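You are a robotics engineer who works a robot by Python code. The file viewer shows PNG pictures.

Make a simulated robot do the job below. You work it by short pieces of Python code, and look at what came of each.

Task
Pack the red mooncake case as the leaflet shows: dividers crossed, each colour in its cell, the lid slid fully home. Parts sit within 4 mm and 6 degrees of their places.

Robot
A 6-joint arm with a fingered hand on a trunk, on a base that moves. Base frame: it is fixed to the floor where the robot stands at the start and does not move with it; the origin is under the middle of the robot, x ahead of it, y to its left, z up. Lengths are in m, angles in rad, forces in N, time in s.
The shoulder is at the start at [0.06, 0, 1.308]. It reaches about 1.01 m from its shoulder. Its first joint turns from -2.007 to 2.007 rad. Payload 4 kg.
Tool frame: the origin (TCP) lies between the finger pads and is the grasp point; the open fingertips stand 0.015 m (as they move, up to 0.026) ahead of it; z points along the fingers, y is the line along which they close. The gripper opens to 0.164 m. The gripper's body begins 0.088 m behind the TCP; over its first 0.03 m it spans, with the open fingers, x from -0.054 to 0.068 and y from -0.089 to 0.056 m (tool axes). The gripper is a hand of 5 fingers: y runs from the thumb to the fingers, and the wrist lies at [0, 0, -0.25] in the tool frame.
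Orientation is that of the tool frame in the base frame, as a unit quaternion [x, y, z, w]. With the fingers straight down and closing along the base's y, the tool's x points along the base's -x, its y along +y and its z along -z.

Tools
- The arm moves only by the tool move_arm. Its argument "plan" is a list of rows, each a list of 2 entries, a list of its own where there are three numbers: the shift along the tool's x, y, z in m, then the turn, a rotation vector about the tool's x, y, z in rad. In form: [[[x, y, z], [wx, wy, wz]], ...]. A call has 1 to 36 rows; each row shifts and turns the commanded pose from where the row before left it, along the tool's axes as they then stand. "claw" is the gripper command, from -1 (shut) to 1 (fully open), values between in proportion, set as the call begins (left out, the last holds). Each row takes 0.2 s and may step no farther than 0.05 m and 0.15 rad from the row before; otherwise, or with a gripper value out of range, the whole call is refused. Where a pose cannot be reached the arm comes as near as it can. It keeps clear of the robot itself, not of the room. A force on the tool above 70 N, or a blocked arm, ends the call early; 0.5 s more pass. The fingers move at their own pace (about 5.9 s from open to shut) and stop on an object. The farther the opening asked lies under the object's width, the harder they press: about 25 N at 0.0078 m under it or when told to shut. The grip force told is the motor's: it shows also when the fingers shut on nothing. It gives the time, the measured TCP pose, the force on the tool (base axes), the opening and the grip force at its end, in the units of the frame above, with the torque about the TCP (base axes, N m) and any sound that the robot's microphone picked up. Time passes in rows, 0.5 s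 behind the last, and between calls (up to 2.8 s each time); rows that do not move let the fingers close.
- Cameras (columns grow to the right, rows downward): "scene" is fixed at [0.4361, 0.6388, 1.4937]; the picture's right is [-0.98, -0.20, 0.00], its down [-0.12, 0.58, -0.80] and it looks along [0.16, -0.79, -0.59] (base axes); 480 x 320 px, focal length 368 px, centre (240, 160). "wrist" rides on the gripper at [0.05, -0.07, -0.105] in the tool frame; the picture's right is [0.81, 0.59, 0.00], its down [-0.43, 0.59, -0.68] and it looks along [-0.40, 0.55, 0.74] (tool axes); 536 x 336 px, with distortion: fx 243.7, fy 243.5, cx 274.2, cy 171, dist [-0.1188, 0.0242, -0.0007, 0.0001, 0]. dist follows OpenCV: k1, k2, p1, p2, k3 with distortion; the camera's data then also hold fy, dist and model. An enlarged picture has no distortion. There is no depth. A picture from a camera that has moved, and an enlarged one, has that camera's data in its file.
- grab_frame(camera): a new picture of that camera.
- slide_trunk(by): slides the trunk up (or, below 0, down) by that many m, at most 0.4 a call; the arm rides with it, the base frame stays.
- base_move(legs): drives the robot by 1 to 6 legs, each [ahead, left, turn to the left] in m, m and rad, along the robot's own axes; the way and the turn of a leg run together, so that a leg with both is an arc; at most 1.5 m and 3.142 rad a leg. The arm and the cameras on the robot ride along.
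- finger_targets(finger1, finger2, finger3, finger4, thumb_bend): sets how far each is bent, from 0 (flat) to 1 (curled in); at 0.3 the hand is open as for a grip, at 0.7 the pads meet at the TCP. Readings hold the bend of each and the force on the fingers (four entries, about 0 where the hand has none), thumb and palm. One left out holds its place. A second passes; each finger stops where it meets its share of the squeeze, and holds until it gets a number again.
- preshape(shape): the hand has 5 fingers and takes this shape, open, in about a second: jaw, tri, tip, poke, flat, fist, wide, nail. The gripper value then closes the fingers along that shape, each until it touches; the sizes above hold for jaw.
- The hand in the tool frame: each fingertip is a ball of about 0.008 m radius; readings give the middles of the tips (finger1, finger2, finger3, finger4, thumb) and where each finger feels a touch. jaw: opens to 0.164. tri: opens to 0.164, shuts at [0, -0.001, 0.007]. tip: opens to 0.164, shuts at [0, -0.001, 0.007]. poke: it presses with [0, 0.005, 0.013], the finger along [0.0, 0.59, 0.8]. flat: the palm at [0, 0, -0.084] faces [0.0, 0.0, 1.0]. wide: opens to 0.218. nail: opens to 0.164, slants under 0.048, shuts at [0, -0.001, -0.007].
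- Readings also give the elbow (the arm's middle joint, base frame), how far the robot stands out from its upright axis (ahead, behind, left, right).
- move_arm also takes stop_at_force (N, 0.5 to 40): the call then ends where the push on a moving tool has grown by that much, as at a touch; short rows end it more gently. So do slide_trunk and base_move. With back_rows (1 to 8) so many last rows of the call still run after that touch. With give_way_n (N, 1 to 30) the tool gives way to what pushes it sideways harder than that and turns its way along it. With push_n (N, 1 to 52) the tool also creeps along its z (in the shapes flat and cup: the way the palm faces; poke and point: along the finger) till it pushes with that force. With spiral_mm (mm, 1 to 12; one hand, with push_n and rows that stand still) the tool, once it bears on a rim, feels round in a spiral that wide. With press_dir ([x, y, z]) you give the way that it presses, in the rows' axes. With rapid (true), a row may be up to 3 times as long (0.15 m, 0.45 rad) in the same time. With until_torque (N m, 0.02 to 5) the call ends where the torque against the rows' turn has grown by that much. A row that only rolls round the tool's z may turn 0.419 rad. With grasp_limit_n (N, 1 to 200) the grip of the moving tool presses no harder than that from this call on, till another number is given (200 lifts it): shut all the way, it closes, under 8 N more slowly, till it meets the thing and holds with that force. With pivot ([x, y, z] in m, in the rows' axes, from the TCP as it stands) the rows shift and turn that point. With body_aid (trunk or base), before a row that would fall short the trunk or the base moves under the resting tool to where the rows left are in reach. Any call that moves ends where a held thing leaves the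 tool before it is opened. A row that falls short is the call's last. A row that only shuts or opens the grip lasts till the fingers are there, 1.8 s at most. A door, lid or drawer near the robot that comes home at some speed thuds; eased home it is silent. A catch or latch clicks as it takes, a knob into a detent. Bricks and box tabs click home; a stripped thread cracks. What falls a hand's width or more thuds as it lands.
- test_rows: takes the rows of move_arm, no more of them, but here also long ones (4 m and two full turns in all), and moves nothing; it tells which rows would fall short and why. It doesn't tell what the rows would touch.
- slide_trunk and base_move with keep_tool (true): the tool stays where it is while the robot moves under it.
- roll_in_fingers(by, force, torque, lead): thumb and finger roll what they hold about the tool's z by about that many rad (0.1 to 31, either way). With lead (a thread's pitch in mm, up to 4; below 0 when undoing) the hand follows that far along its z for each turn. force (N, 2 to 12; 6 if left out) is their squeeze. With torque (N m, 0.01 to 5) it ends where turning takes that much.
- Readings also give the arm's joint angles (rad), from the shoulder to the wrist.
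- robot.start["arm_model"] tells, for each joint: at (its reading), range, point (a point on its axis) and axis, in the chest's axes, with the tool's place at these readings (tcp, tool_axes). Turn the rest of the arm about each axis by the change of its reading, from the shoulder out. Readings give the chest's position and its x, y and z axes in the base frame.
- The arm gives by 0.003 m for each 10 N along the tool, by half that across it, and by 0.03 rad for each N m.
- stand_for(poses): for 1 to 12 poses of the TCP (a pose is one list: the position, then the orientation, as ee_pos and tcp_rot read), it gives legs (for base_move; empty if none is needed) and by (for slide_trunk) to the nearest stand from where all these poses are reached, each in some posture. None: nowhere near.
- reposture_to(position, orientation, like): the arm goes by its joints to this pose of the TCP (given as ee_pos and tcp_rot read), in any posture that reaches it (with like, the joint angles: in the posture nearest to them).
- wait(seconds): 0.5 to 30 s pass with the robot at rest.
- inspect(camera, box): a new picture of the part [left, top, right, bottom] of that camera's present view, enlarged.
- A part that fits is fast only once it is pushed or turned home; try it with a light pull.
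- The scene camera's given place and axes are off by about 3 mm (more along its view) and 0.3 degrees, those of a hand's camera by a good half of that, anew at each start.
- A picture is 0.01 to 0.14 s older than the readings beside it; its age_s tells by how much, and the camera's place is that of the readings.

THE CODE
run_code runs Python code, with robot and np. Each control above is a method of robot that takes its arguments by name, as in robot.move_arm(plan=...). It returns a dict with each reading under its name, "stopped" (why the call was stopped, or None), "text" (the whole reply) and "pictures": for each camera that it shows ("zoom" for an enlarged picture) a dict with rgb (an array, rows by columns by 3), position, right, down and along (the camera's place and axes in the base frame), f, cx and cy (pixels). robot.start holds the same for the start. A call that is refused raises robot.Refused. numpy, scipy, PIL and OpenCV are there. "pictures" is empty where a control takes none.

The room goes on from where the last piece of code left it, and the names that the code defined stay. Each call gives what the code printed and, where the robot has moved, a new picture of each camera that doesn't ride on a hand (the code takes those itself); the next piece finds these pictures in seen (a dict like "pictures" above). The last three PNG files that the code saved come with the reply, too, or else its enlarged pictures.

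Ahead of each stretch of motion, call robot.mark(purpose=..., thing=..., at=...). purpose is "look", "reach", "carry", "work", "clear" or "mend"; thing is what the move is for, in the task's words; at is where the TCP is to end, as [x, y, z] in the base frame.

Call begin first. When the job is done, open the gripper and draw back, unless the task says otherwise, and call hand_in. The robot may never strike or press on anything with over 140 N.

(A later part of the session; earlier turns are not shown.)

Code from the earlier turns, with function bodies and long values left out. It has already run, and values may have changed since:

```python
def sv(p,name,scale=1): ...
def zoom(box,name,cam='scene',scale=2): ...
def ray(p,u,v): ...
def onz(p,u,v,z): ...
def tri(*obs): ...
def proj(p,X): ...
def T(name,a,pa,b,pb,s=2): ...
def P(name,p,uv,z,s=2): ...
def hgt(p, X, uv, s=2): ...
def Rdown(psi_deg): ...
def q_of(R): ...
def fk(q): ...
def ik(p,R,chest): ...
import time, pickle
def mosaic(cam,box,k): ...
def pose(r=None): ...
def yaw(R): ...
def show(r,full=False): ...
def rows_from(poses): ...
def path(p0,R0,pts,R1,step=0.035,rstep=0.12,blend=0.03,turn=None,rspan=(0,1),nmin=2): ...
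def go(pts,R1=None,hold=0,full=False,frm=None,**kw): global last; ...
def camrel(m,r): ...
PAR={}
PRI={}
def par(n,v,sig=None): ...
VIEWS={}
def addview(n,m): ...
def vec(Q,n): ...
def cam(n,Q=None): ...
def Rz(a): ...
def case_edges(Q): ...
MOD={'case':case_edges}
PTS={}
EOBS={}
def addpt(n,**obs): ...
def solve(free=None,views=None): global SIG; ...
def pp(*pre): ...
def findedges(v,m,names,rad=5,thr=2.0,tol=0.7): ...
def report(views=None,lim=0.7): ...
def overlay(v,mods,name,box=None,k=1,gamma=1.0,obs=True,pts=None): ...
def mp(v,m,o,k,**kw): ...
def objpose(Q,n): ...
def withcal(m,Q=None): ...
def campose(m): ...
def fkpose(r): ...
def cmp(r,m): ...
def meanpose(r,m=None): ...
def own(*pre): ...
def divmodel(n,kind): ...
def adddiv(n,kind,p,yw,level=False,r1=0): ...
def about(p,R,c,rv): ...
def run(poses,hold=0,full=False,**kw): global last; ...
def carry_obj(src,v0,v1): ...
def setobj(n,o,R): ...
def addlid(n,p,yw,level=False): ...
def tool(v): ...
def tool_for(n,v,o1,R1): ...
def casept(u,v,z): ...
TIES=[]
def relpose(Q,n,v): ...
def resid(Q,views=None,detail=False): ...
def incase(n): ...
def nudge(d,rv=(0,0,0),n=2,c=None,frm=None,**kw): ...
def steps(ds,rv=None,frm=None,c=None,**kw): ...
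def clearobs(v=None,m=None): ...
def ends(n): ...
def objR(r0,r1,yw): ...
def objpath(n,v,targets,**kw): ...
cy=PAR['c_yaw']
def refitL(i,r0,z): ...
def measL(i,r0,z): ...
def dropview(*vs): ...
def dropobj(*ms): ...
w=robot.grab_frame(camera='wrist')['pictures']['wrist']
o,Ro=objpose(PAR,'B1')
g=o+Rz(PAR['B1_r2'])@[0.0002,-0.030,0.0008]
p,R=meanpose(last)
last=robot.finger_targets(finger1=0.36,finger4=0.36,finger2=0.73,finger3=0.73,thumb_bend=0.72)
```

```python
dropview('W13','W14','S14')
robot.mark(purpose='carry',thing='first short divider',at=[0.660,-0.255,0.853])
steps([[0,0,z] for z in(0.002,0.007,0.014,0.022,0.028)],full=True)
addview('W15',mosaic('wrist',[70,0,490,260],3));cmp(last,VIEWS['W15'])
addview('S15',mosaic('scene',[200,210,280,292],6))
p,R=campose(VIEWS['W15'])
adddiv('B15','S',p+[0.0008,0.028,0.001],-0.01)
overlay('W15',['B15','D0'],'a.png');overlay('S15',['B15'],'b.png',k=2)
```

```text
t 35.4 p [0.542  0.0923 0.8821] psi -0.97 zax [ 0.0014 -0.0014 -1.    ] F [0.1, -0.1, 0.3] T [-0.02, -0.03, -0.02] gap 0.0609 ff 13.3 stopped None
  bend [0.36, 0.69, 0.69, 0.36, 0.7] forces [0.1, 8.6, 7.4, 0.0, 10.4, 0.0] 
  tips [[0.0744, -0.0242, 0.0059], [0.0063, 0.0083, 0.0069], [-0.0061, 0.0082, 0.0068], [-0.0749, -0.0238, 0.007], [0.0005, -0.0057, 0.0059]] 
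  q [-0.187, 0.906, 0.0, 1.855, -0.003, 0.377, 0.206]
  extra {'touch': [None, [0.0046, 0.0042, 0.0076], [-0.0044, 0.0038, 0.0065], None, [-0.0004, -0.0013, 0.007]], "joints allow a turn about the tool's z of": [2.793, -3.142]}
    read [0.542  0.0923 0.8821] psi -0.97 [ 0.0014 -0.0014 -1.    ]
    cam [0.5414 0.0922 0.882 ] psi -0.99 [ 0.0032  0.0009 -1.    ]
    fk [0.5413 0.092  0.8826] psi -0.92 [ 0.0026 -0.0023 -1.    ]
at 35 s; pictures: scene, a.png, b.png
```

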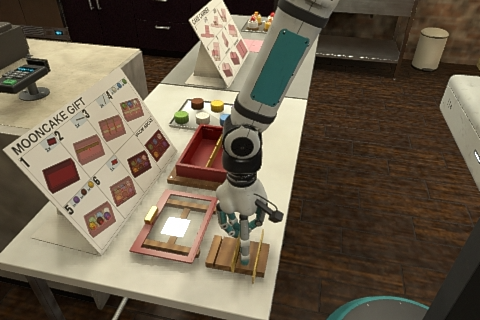

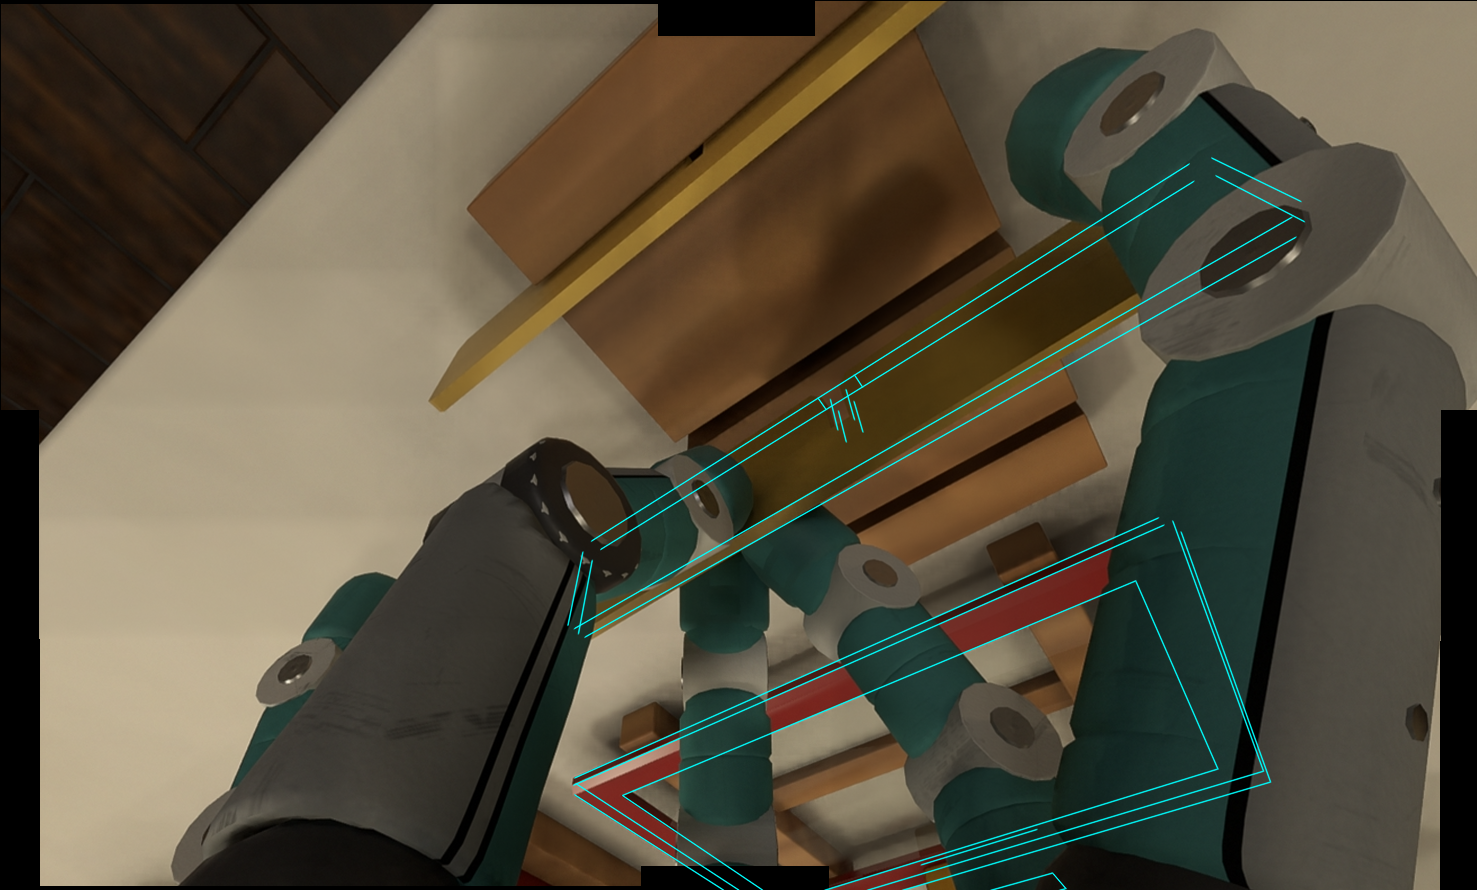

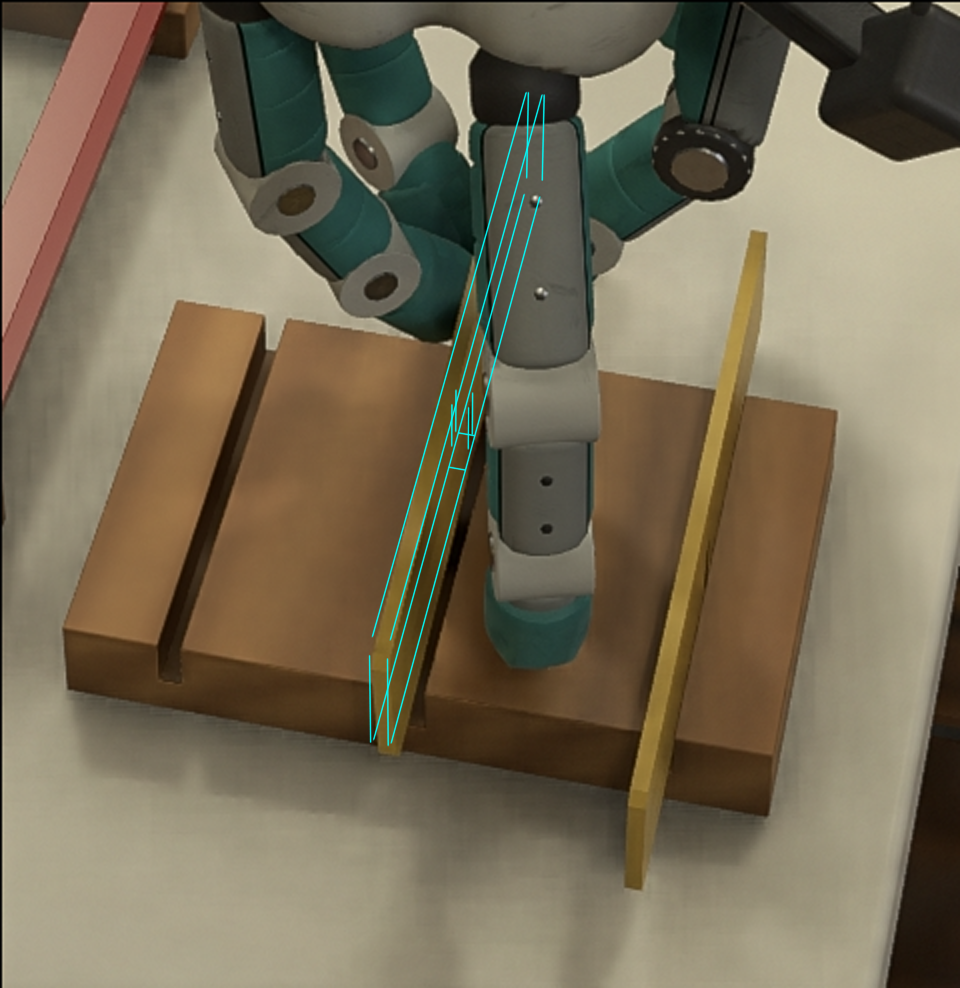

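```python
for rad in(5,2):
    findedges('W15','D0',[('win1',0.1,0.25,0.42,0.58,0.85,0.98),('noseb',0.1,0.28,0.45,0.55,0.8,0.98),('sideP',0.6,0.98),('winP',0.75,0.98)],rad);solve(own('W15'),['W15'])
PAR.update(B15_r0=-0.035,B15_r1=0.05,B15_p2=PAR['B15_p2']-0.001,B15_p0=PAR['B15_p0']+0.0003)
mp('S15','B15',(0,0),2,endPb1=(380,752),endPf1=(398,755))
for rad in(7,3,2):
    findedges('W15','B15',[('topb',0.1,0.8),('botf',0.6,0.85)]+([('topf',0.35,0.8)] if rad<5 else []),rad)
    findedges('S15','B15',[('topb',0.35,0.98),'endPb',('botf',0.6,0.98)],min(rad,3))
    solve(own('B15','W15'),['W15','S15'])
report(['W15','S15']);pp('B15');pp('W15')
overlay('W15',['B15'],'a.png',box=(720,300,960,540),k=4,gamma=0.6);overlay('S15',['B15'],'b.png',box=(150,280,260,400),k=6)
```

```text
cost 1.6 n 107
cost 1.8 n 130
cost 3.9 n 290
cost 4.1 n 332
cost 4.1 n 332
B15_p0=0.5432(0.2)  B15_p1=0.1196(0.4)  B15_p2=0.8806(0.4)  B15_r0=-0.0262(5.6)  B15_r1=0.0498(3.7)  B15_r2=0.0042(3.1)
W15_t0=0.0003(0.3)  W15_r0=-0.0003(0.9)  W15_t1=-0.0002(0.3)  W15_r1=0.0002(0.9)  W15_t2=-0.0002(0.5)  W15_r2=-0.0009(0.8)
at 35 s; pictures: a.png, b.png
```

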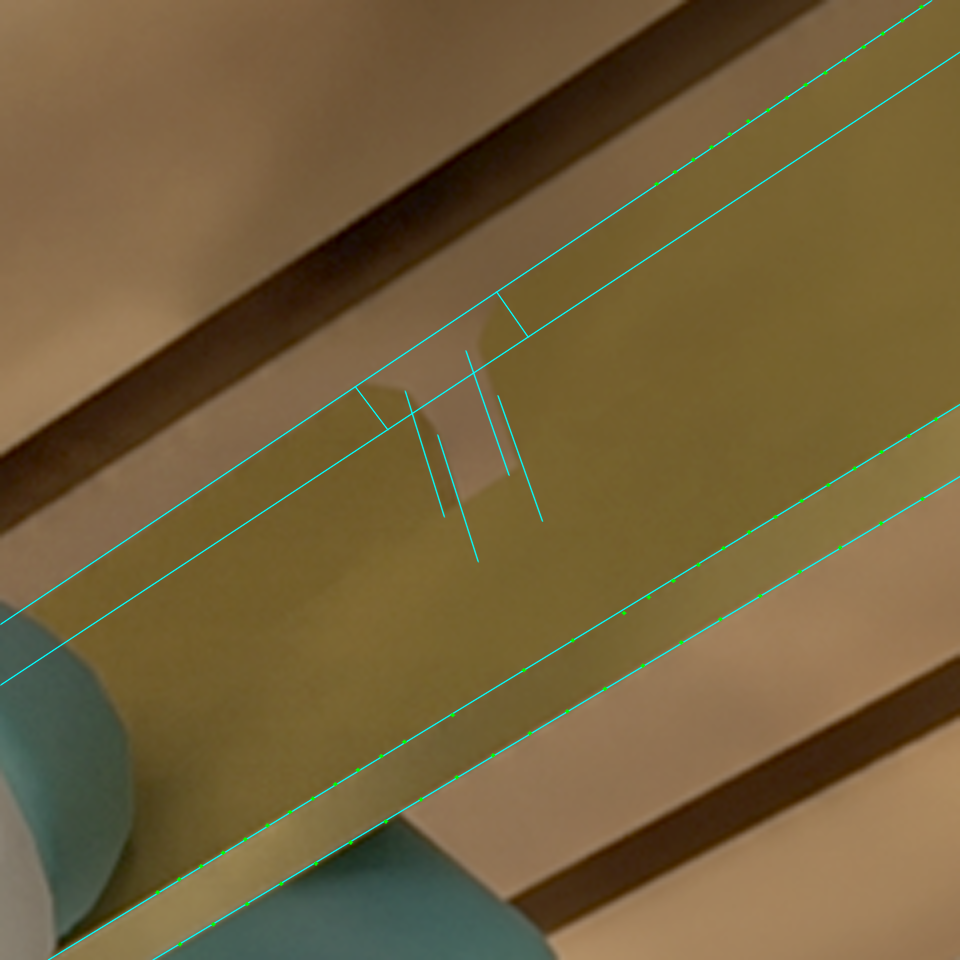

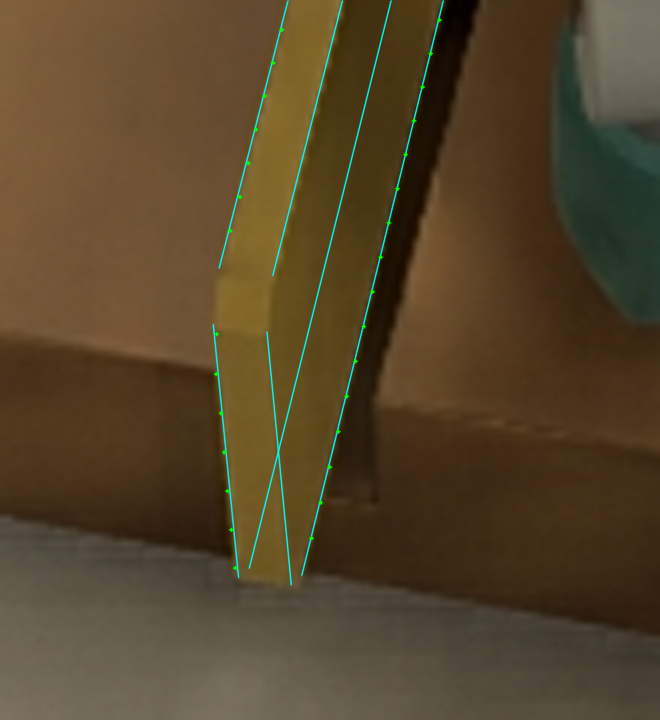

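```python
mp('W15','B15',(720,300),4,nPf0=(518,466),nMf0=(448,512),nMf1=(410,391),nPf1=(477,346))
solve(lambda k:own('B15','W15')(k) or k=='d_sd',['W15','S15']);pp('B15','d_sd')
NV=PAR['d_n'];ZT=PAR['c_zt'];ZD=0.8528
pt,Rt=tool_for('B15','W15',casept(0,-NV,ZT+0.0278+0.005),Rz(cy-np.pi/2));p,R=tool('W15');print(p,pt,yaw(Rt),Rt[:,2])
go([[p[0],p[1],0.935],[pt[0],pt[1],0.935],pt],Rt,frm=(p,R),step=0.027,rstep=0.11,blend=0.03,rspan=(0.04,0.92),hold=2,full=True)
def held(n,kind,src,v0,v1):
    o,R=carry_obj(src,v0,v1);adddiv(n,kind,o,0);setobj(n,o,R);PRI[n+'_r2']=(PAR[n+'_r2'],0.1)
addview('W16',mosaic('wrist',[30,0,490,300],3));addview('S16',mosaic('scene',[165,105,260,195],6))
held('B16','S','B15','W15','W16');incase('B16')
adddiv('LC','L',casept(0,0,ZD),cy,True)
overlay('W16',['B16','LC','case'],'a.png',gamma=0.7);overlay('S16',['B16','LC'],'b.png',k=2)
```

```text
cost 7.9 n 341
d_sd=0.0142(0.2)  B15_p0=0.5431(0.2)  B15_p1=0.1198(0.2)  B15_p2=0.8808(0.4)  B15_r0=-0.0253(4.7)  B15_r1=0.0475(3.1)  B15_r2=0.0049(2.7)
[0.5415 0.0924 0.8819] [ 0.6607 -0.2534  0.9076] -92.71398957830525 [ 0.0244 -0.0511 -0.9984]
t 40.2 p [ 0.6597 -0.2547  0.9082] psi -92.91 zax [ 0.0246 -0.0546 -0.9982] F [0.2, -0.1, -0.7] T [0.01, 0.04, -0.02] gap 0.0608 ff 13.4 stopped None
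  bend [0.36, 0.69, 0.69, 0.36, 0.7] forces [0.0, 8.5, 7.4, 0.0, 10.3, 0.2] 
  tips [[0.0744, -0.0242, 0.0059], [0.0063, 0.0083, 0.0069], [-0.0061, 0.0082, 0.0068], [-0.0749, -0.0238, 0.007], [0.0, -0.0068, 0.0061]] 
  q [0.387, 1.114, 0.0, 1.274, -0.063, 0.709, 1.279]
  extra {'mean force': [0.1, 0.15, -0.32], 'touch': [None, [0.0033, 0.004, 0.0076], [-0.0039, 0.0039, 0.0074], None, [-0.0006, -0.0017, 0.0073]], "joints allow a turn about the tool's z of": [1.745, -4.189]}
B16 in case mm [ -1.11 -37.49 907.18] rot [ 0.0023 -0.0054 -1.5726]
at 40 s; pictures: scene, a.png, b.png
```

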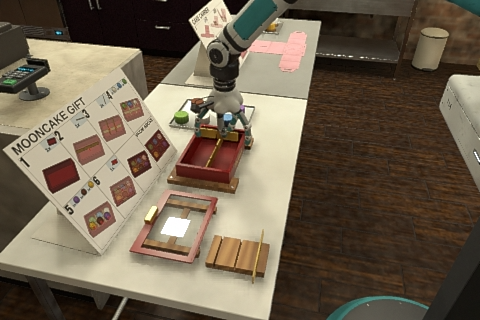

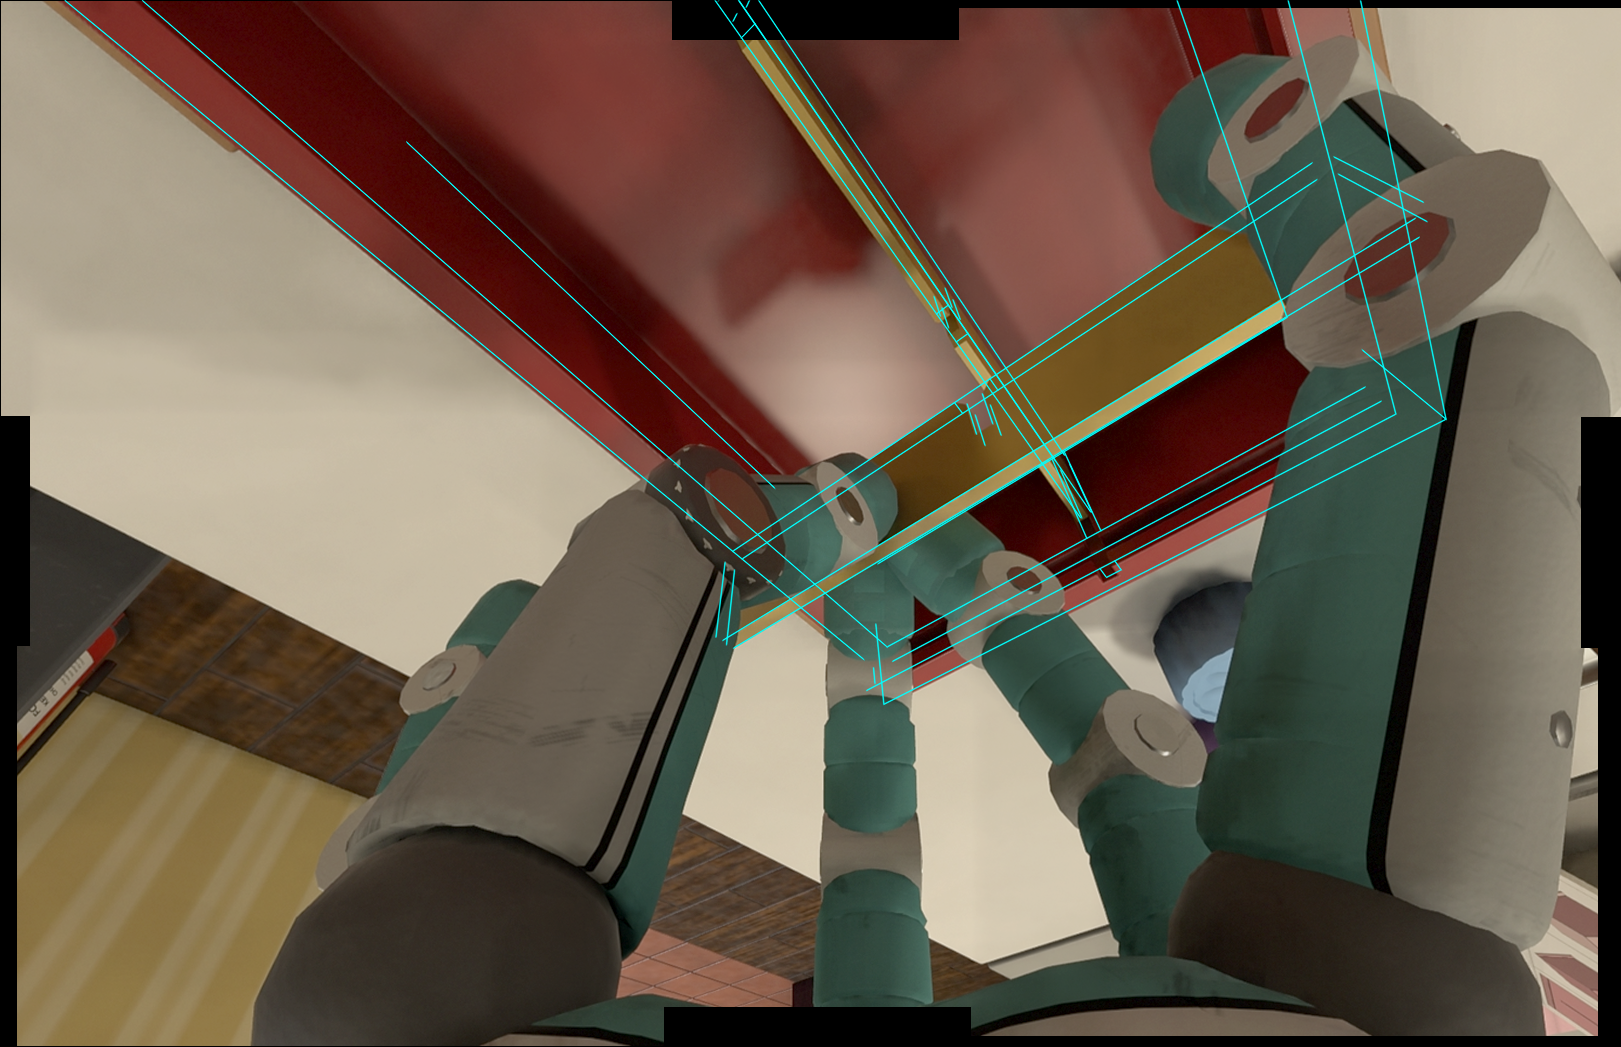

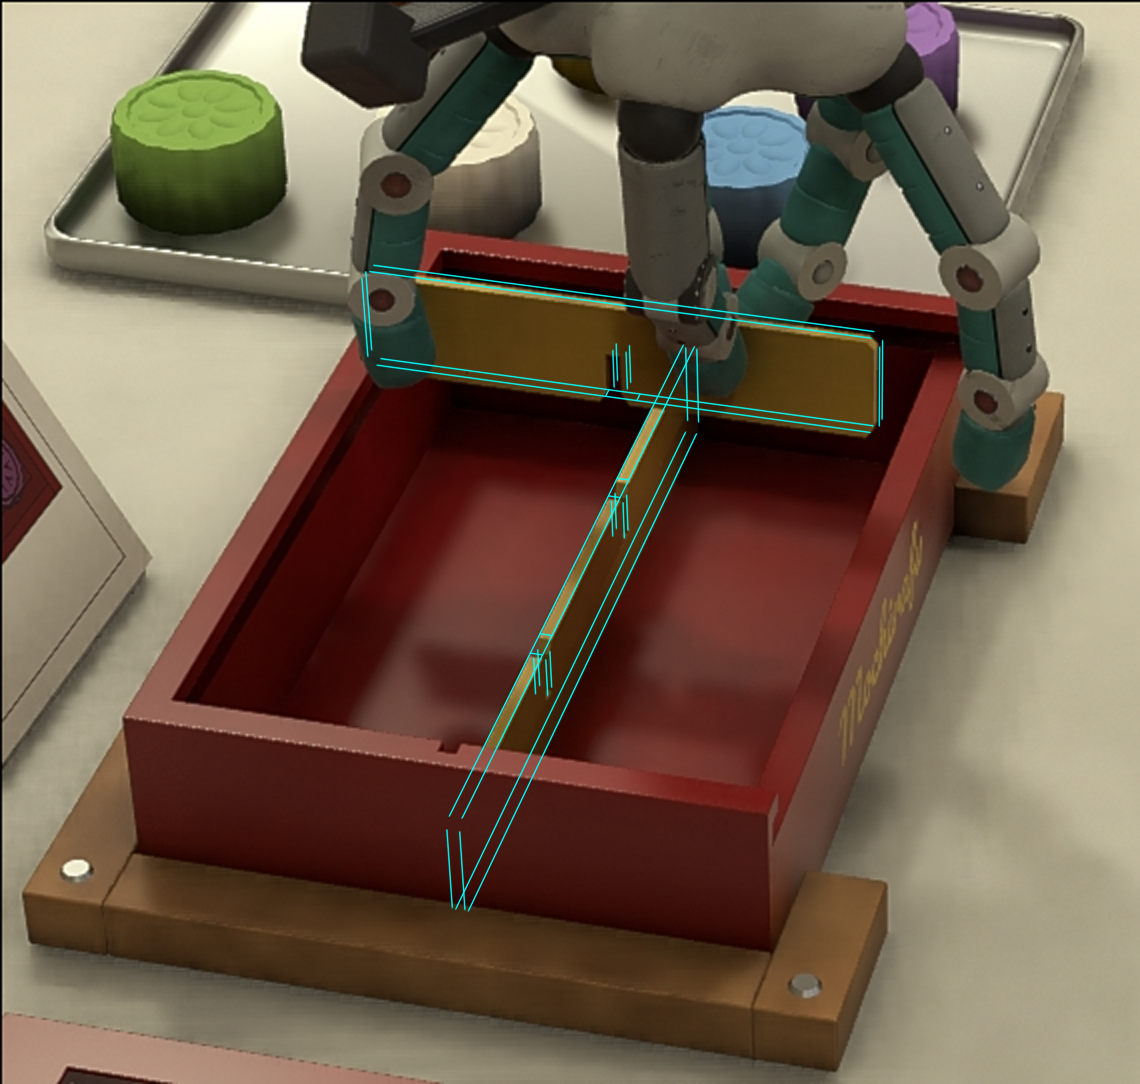

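```python
C16=[('front_o',0.35,0.8),('front_i',0.35,0.8),('side_oM',0.08,0.2,0.4,0.8),('side_iM',0.4,0.48,0.56,0.85)]
for rad in(10,4,2):
    findedges('W16','case',C16+([('back_o',0.42,0.55),('back_i',0.45,0.55)] if rad<5 else []),rad);solve(own('W16'),['W16'])
setobj('B16',*carry_obj('B15','W15','W16'))
Bw=[('topb',0.1,0.8),('botf',0.35,0.45,0.55,0.85),('topf',0.35,0.8),'nPf']
for rad in(3,2):
    findedges('W16','B16',Bw,rad)
    findedges('S16','B16',[('topb',0.02,0.2,0.5,0.88),('botf',0.02,0.4,0.55,0.88),'endMf','nPf'],rad)
    findedges('W16','LC',[('topf',0.02,0.1,0.22,0.31,0.37,0.6)],rad);findedges('S16','LC',[('topb',0.16,0.3,0.38,0.62,0.7,0.85),('topf',0.16,0.3,0.38,0.62,0.7,0.85)],rad)
    solve(own('B16','W16','LC'),['W16','S16'])
PRI['LC_p1']=(PAR['c_y'],0.0004);PRI['LC_p2']=(ZD,0.001)
t=time.time();solve();print(time.time()-t);report();pp('c_','z0');pp('scene','wrist');pp('W16');pp('d_')
cy=PAR['c_yaw'];ZT=PAR['c_zt']
incase('B16');ends('B16');incase('LC')
overlay('W16',['B16','LC','case'],'a.png',gamma=0.7)
```

```text
cost 2.6 n 179
  none: W16 case back_o
  none: W16 case back_i
cost 2.7 n 181
  none: W16 case back_o
  none: W16 case back_i
cost 2.9 n 182
cost 17.1 n 546
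cost 17.2 n 564
cost 149.8 n 6128
9.50010895729065
   ('S0', 'D0', 'noseb') 8 mean -0.51 rms 1.05
   ('S16', 'B16', 'nPf') 3 mean 0.91 rms 0.91
c_x=0.6882(0.5)  c_y=-0.2216(0.4)  c_yaw=-0.0252(1.3)  c_a=0.0764(0.1)  c_b=0.1110(0.2)  c_w=0.0088(0.0)  c_zt=0.8742(0.4)  c_zf=0.8622(0.4)  c_zg=0.8687(0.5)  c_gd=0.0049(0.1)  c_zfl=0.8248(2.0)  z0=0.8187(0.5)  c_sw=0.0020(0.1)  c_sd=0.0040(0.1)
scene_t0=-0.0018(1.3)  scene_r0=-0.0054(0.7)  scene_t1=0.0039(0.8)  scene_r1=0.0054(1.2)  scene_t2=-0.0015(1.5)  scene_r2=-0.0050(1.0)  wrist_t0=-0.0019(0.6)  wrist_r0=0.0010(0.7)  wrist_t1=0.0001(0.5)  wrist_r1=0.0042(1.1)  wrist_t2=0.0011(0.6)  wrist_r2=0.0015(1.0)
W16_t0=-0.0002(0.6)  W16_r0=-0.0002(0.9)  W16_t1=-0.0001(0.5)  W16_r1=0.0001(1.0)  W16_t2=-0.0006(0.5)  W16_r2=-0.0006(0.9)
d_L=0.1058(0.2)  d_S=0.0670(0.1)  d_h=0.0280(0.1)  d_t=0.0015(0.0)  d_ch=0.0022(0.1)  d_n=0.0345(0.1)  d_nw=0.0017(0.0)  d_nm=0.0041(0.0)  d_nc=0.0031(0.1)  d_nd=0.0142(0.1)  d_sd=0.0143(0.2)  d_cb=0.0024(0.2)
B16 in case mm [ -0.2  -36.73 906.04] rot [ 0.0149  0.0008 -1.5597]
  bottom M [-64.35 -37.42   2.84]
  bottom P [ 64.79 -35.99   4.76]
LC in case mm [ -0.17   0.26 852.3 ] rot [-0.     -0.0049  0.0002]
at 40 s; pictures: a.png
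```

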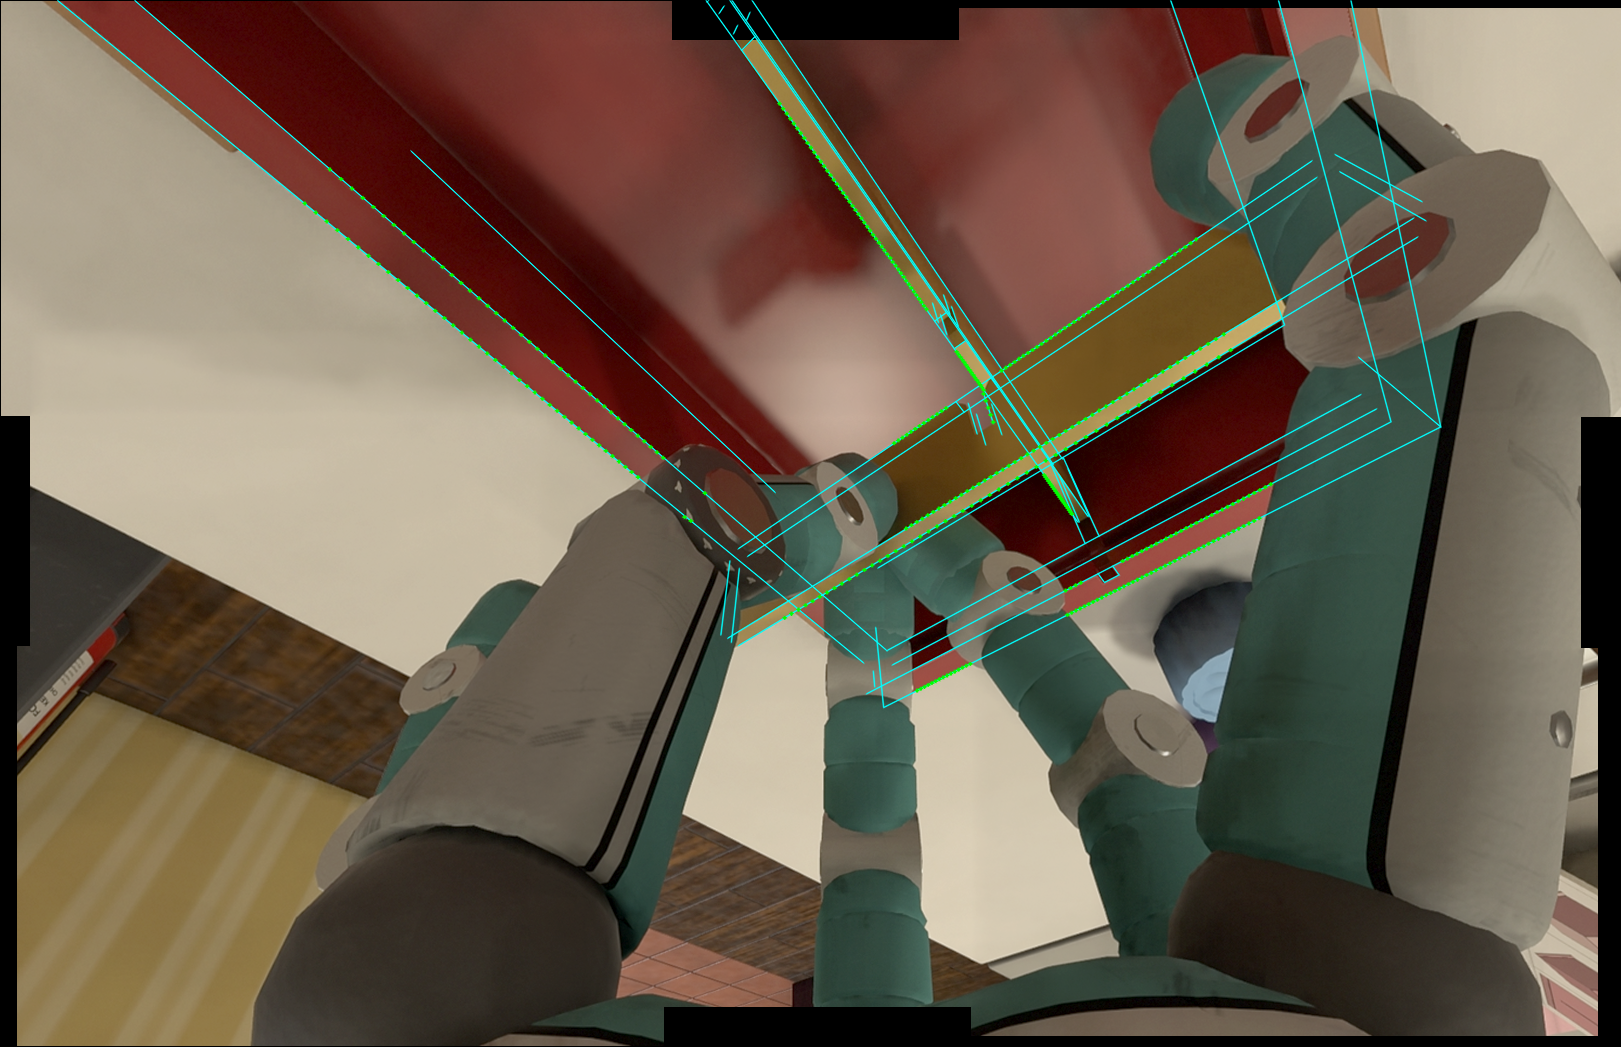

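```python
ZD=PAR['LC_p2'];NV=PAR['d_n']
def divtargets(lst,v,R): return [(casept(u,v,ZT+0.028+b),R) for u,b in lst]
RB=objR(0.004,0,cy-np.pi/2+0.003)
objpath('B16','W16',divtargets([(-0.0009,0.002),(-0.0011,-0.002),(-0.001,-0.006),(-0.0005,-0.010),(-0.0004,-0.014),(-0.0004,-0.018),(-0.0004,-0.021)],-NV+0.0002,RB),stop_at_force=3)
def measS(i,src,v0,Cedges,Wedges,Sedges,pre='B',show_=True):
    W,S,B=f'W{i}',f'S{i}',f'{pre}{i}'
    addview(W,mosaic('wrist',[30,0,490,300],3));addview(S,mosaic('scene',[165,105,260,195],6))
    for rad in(10,4,2):
        findedges(W,'case',Cedges,rad);solve(own(W),[W])
    held(B,'S',src,v0,W);print('if rigid');incase(B)
    for rad in(3,2):
        findedges(W,B,Wedges,rad);findedges(S,B,Sedges,rad);solve(own(B,W),[W,S])
    report([W,S]);incase(B);ends(B)
    overlay(W,[B,'LC','case'],'a.png',gamma=0.7);overlay(S,[B],'b.png',k=2)
Bs=[('topb',0.02,0.2,0.5,0.88),('botf',0.02,0.4,0.55,0.88),'endMf']
measS(17,'B16','W16',C16,Bw,Bs)
```

```text
t 41.9 p [ 0.6616 -0.2528  0.8856] psi -93.24 zax [ 0.0144 -0.0584 -0.9982] F [-0.6, 0.0, 0.1] T [0.02, 0.0, 0.0] gap 0.0608 ff 12.6 stopped None
  extra {'touch': [None, [0.0049, 0.0039, 0.0073], [-0.0039, 0.0043, 0.0067], None, [-0.0007, -0.0011, 0.0066]], "joints allow a turn about the tool's z of": [1.571, -4.189]}
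cost 1.7 n 133
cost 1.9 n 134
cost 1.9 n 134
if rigid
B17 in case mm [  0.68 -33.19 882.56] rot [ 0.005  -0.0022 -1.5693]
cost 6.2 n 361
cost 6.8 n 365
B17 in case mm [  0.03 -34.14 882.13] rot [ 0.0121 -0.0015 -1.5712]
  bottom M [-64.21 -34.16 -20.89]
  bottom P [ 64.95 -34.21 -19.33]
at 42 s; pictures: scene, a.png, b.png
```

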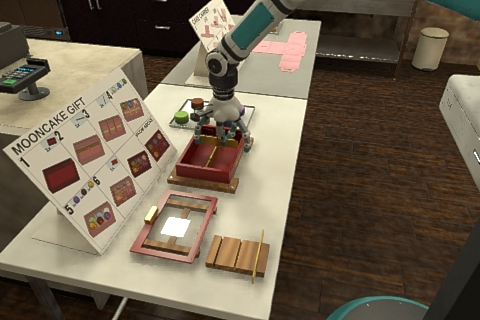

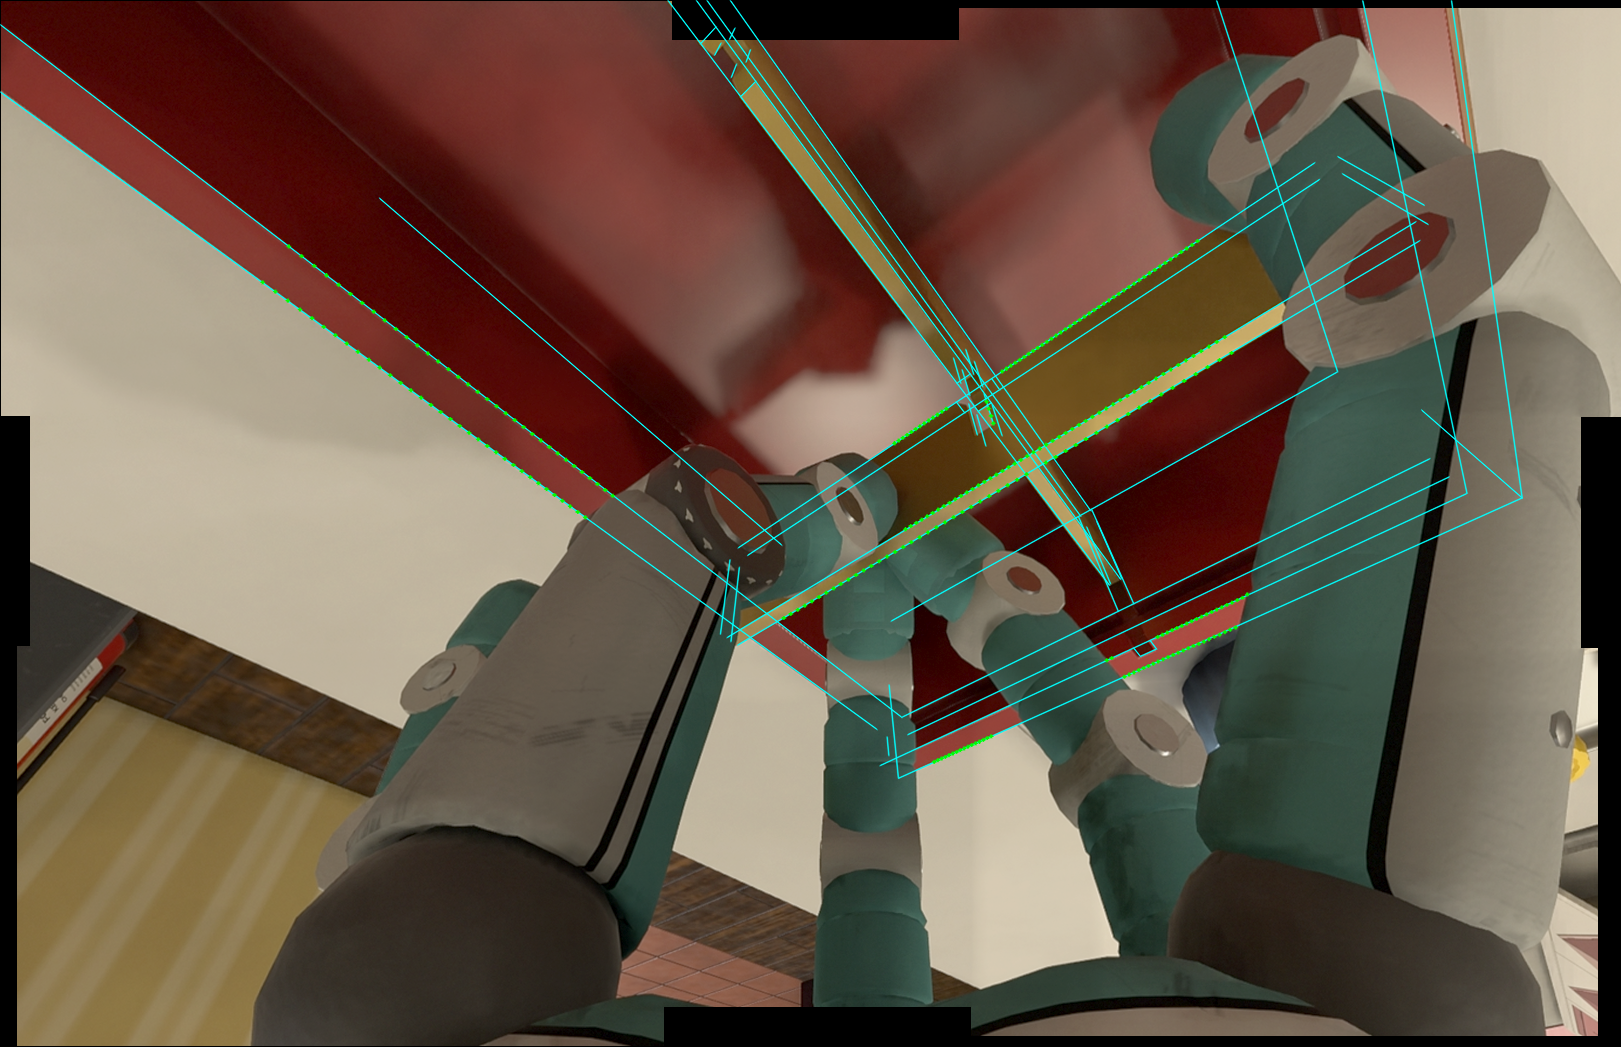

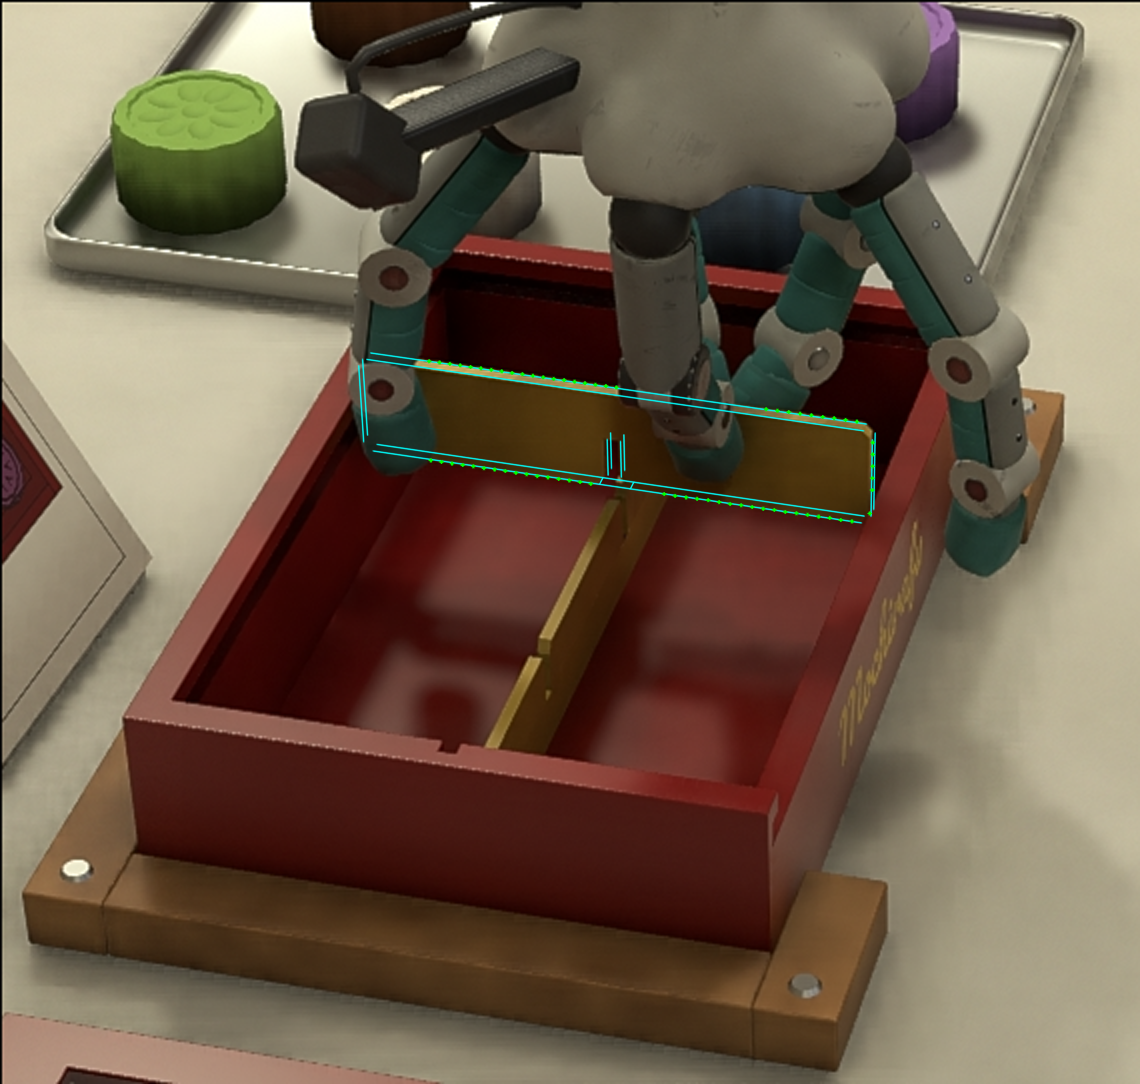

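```python
steps([[-0.0005,-0.0002,-z] for z in(0.002,0.005,0.009,0.0135,0.018,0.0225,0.026,0.0285,0.0305)],stop_at_force=3,hold=2,frm=tool('W17'),full=True)
measS(18,'B17','W17',[('front_o',0.35,0.65),('front_i',0.35,0.65),('side_oM',0.08,0.2,0.4,0.6),('side_iM',0.08,0.2,0.4,0.6),('back_i',0.42,0.55),('back_o',0.42,0.55)],Bw,Bs)
```

```text
t 44.3 p [ 0.6595 -0.2519  0.8548] psi -93.47 zax [ 0.0143 -0.0564 -0.9983] F [0.2, -0.8, -0.4] T [0.0, 0.03, -0.01] gap 0.0608 ff 13.5 stopped None
  bend [0.36, 0.69, 0.69, 0.36, 0.7] forces [0.0, 9.0, 7.3, 0.0, 10.3, 0.0] 
  tips [[0.0744, -0.0242, 0.0059], [0.0063, 0.0083, 0.0069], [-0.0061, 0.0082, 0.0068], [-0.0749, -0.0238, 0.007], [0.0, -0.0068, 0.0061]] 
  q [0.38, 1.236, 0.0, 1.196, -0.075, 0.674, 1.306]
  extra {'mean force': [-0.24, -0.39, 0.02], 'touch': [None, [0.0032, 0.0038, 0.0068], [-0.0037, 0.0054, 0.007], None, [0.0001, -0.0012, 0.0067]], "joints allow a turn about the tool's z of": [1.571, -4.189]}
  none: W18 case back_o
cost 9.8 n 102
  none: W18 case back_o
cost 8.4 n 110
  none: W18 case back_o
cost 6.3 n 106
if rigid
B18 in case mm [ -1.05 -33.92 851.73] rot [ 0.0127  0.0001 -1.5702]
  none: S18 B18 endMf
cost 8.4 n 255
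  weak: S18 B18 endMf
cost 8.2 n 321
B18 in case mm [ -0.98 -34.76 851.19] rot [ 0.006   0.0085 -1.5883]
  bottom M [-65.38 -33.39 -51.44]
  bottom P [ 63.77 -35.65 -50.66]
at 44 s; pictures: scene, a.png, b.png
```

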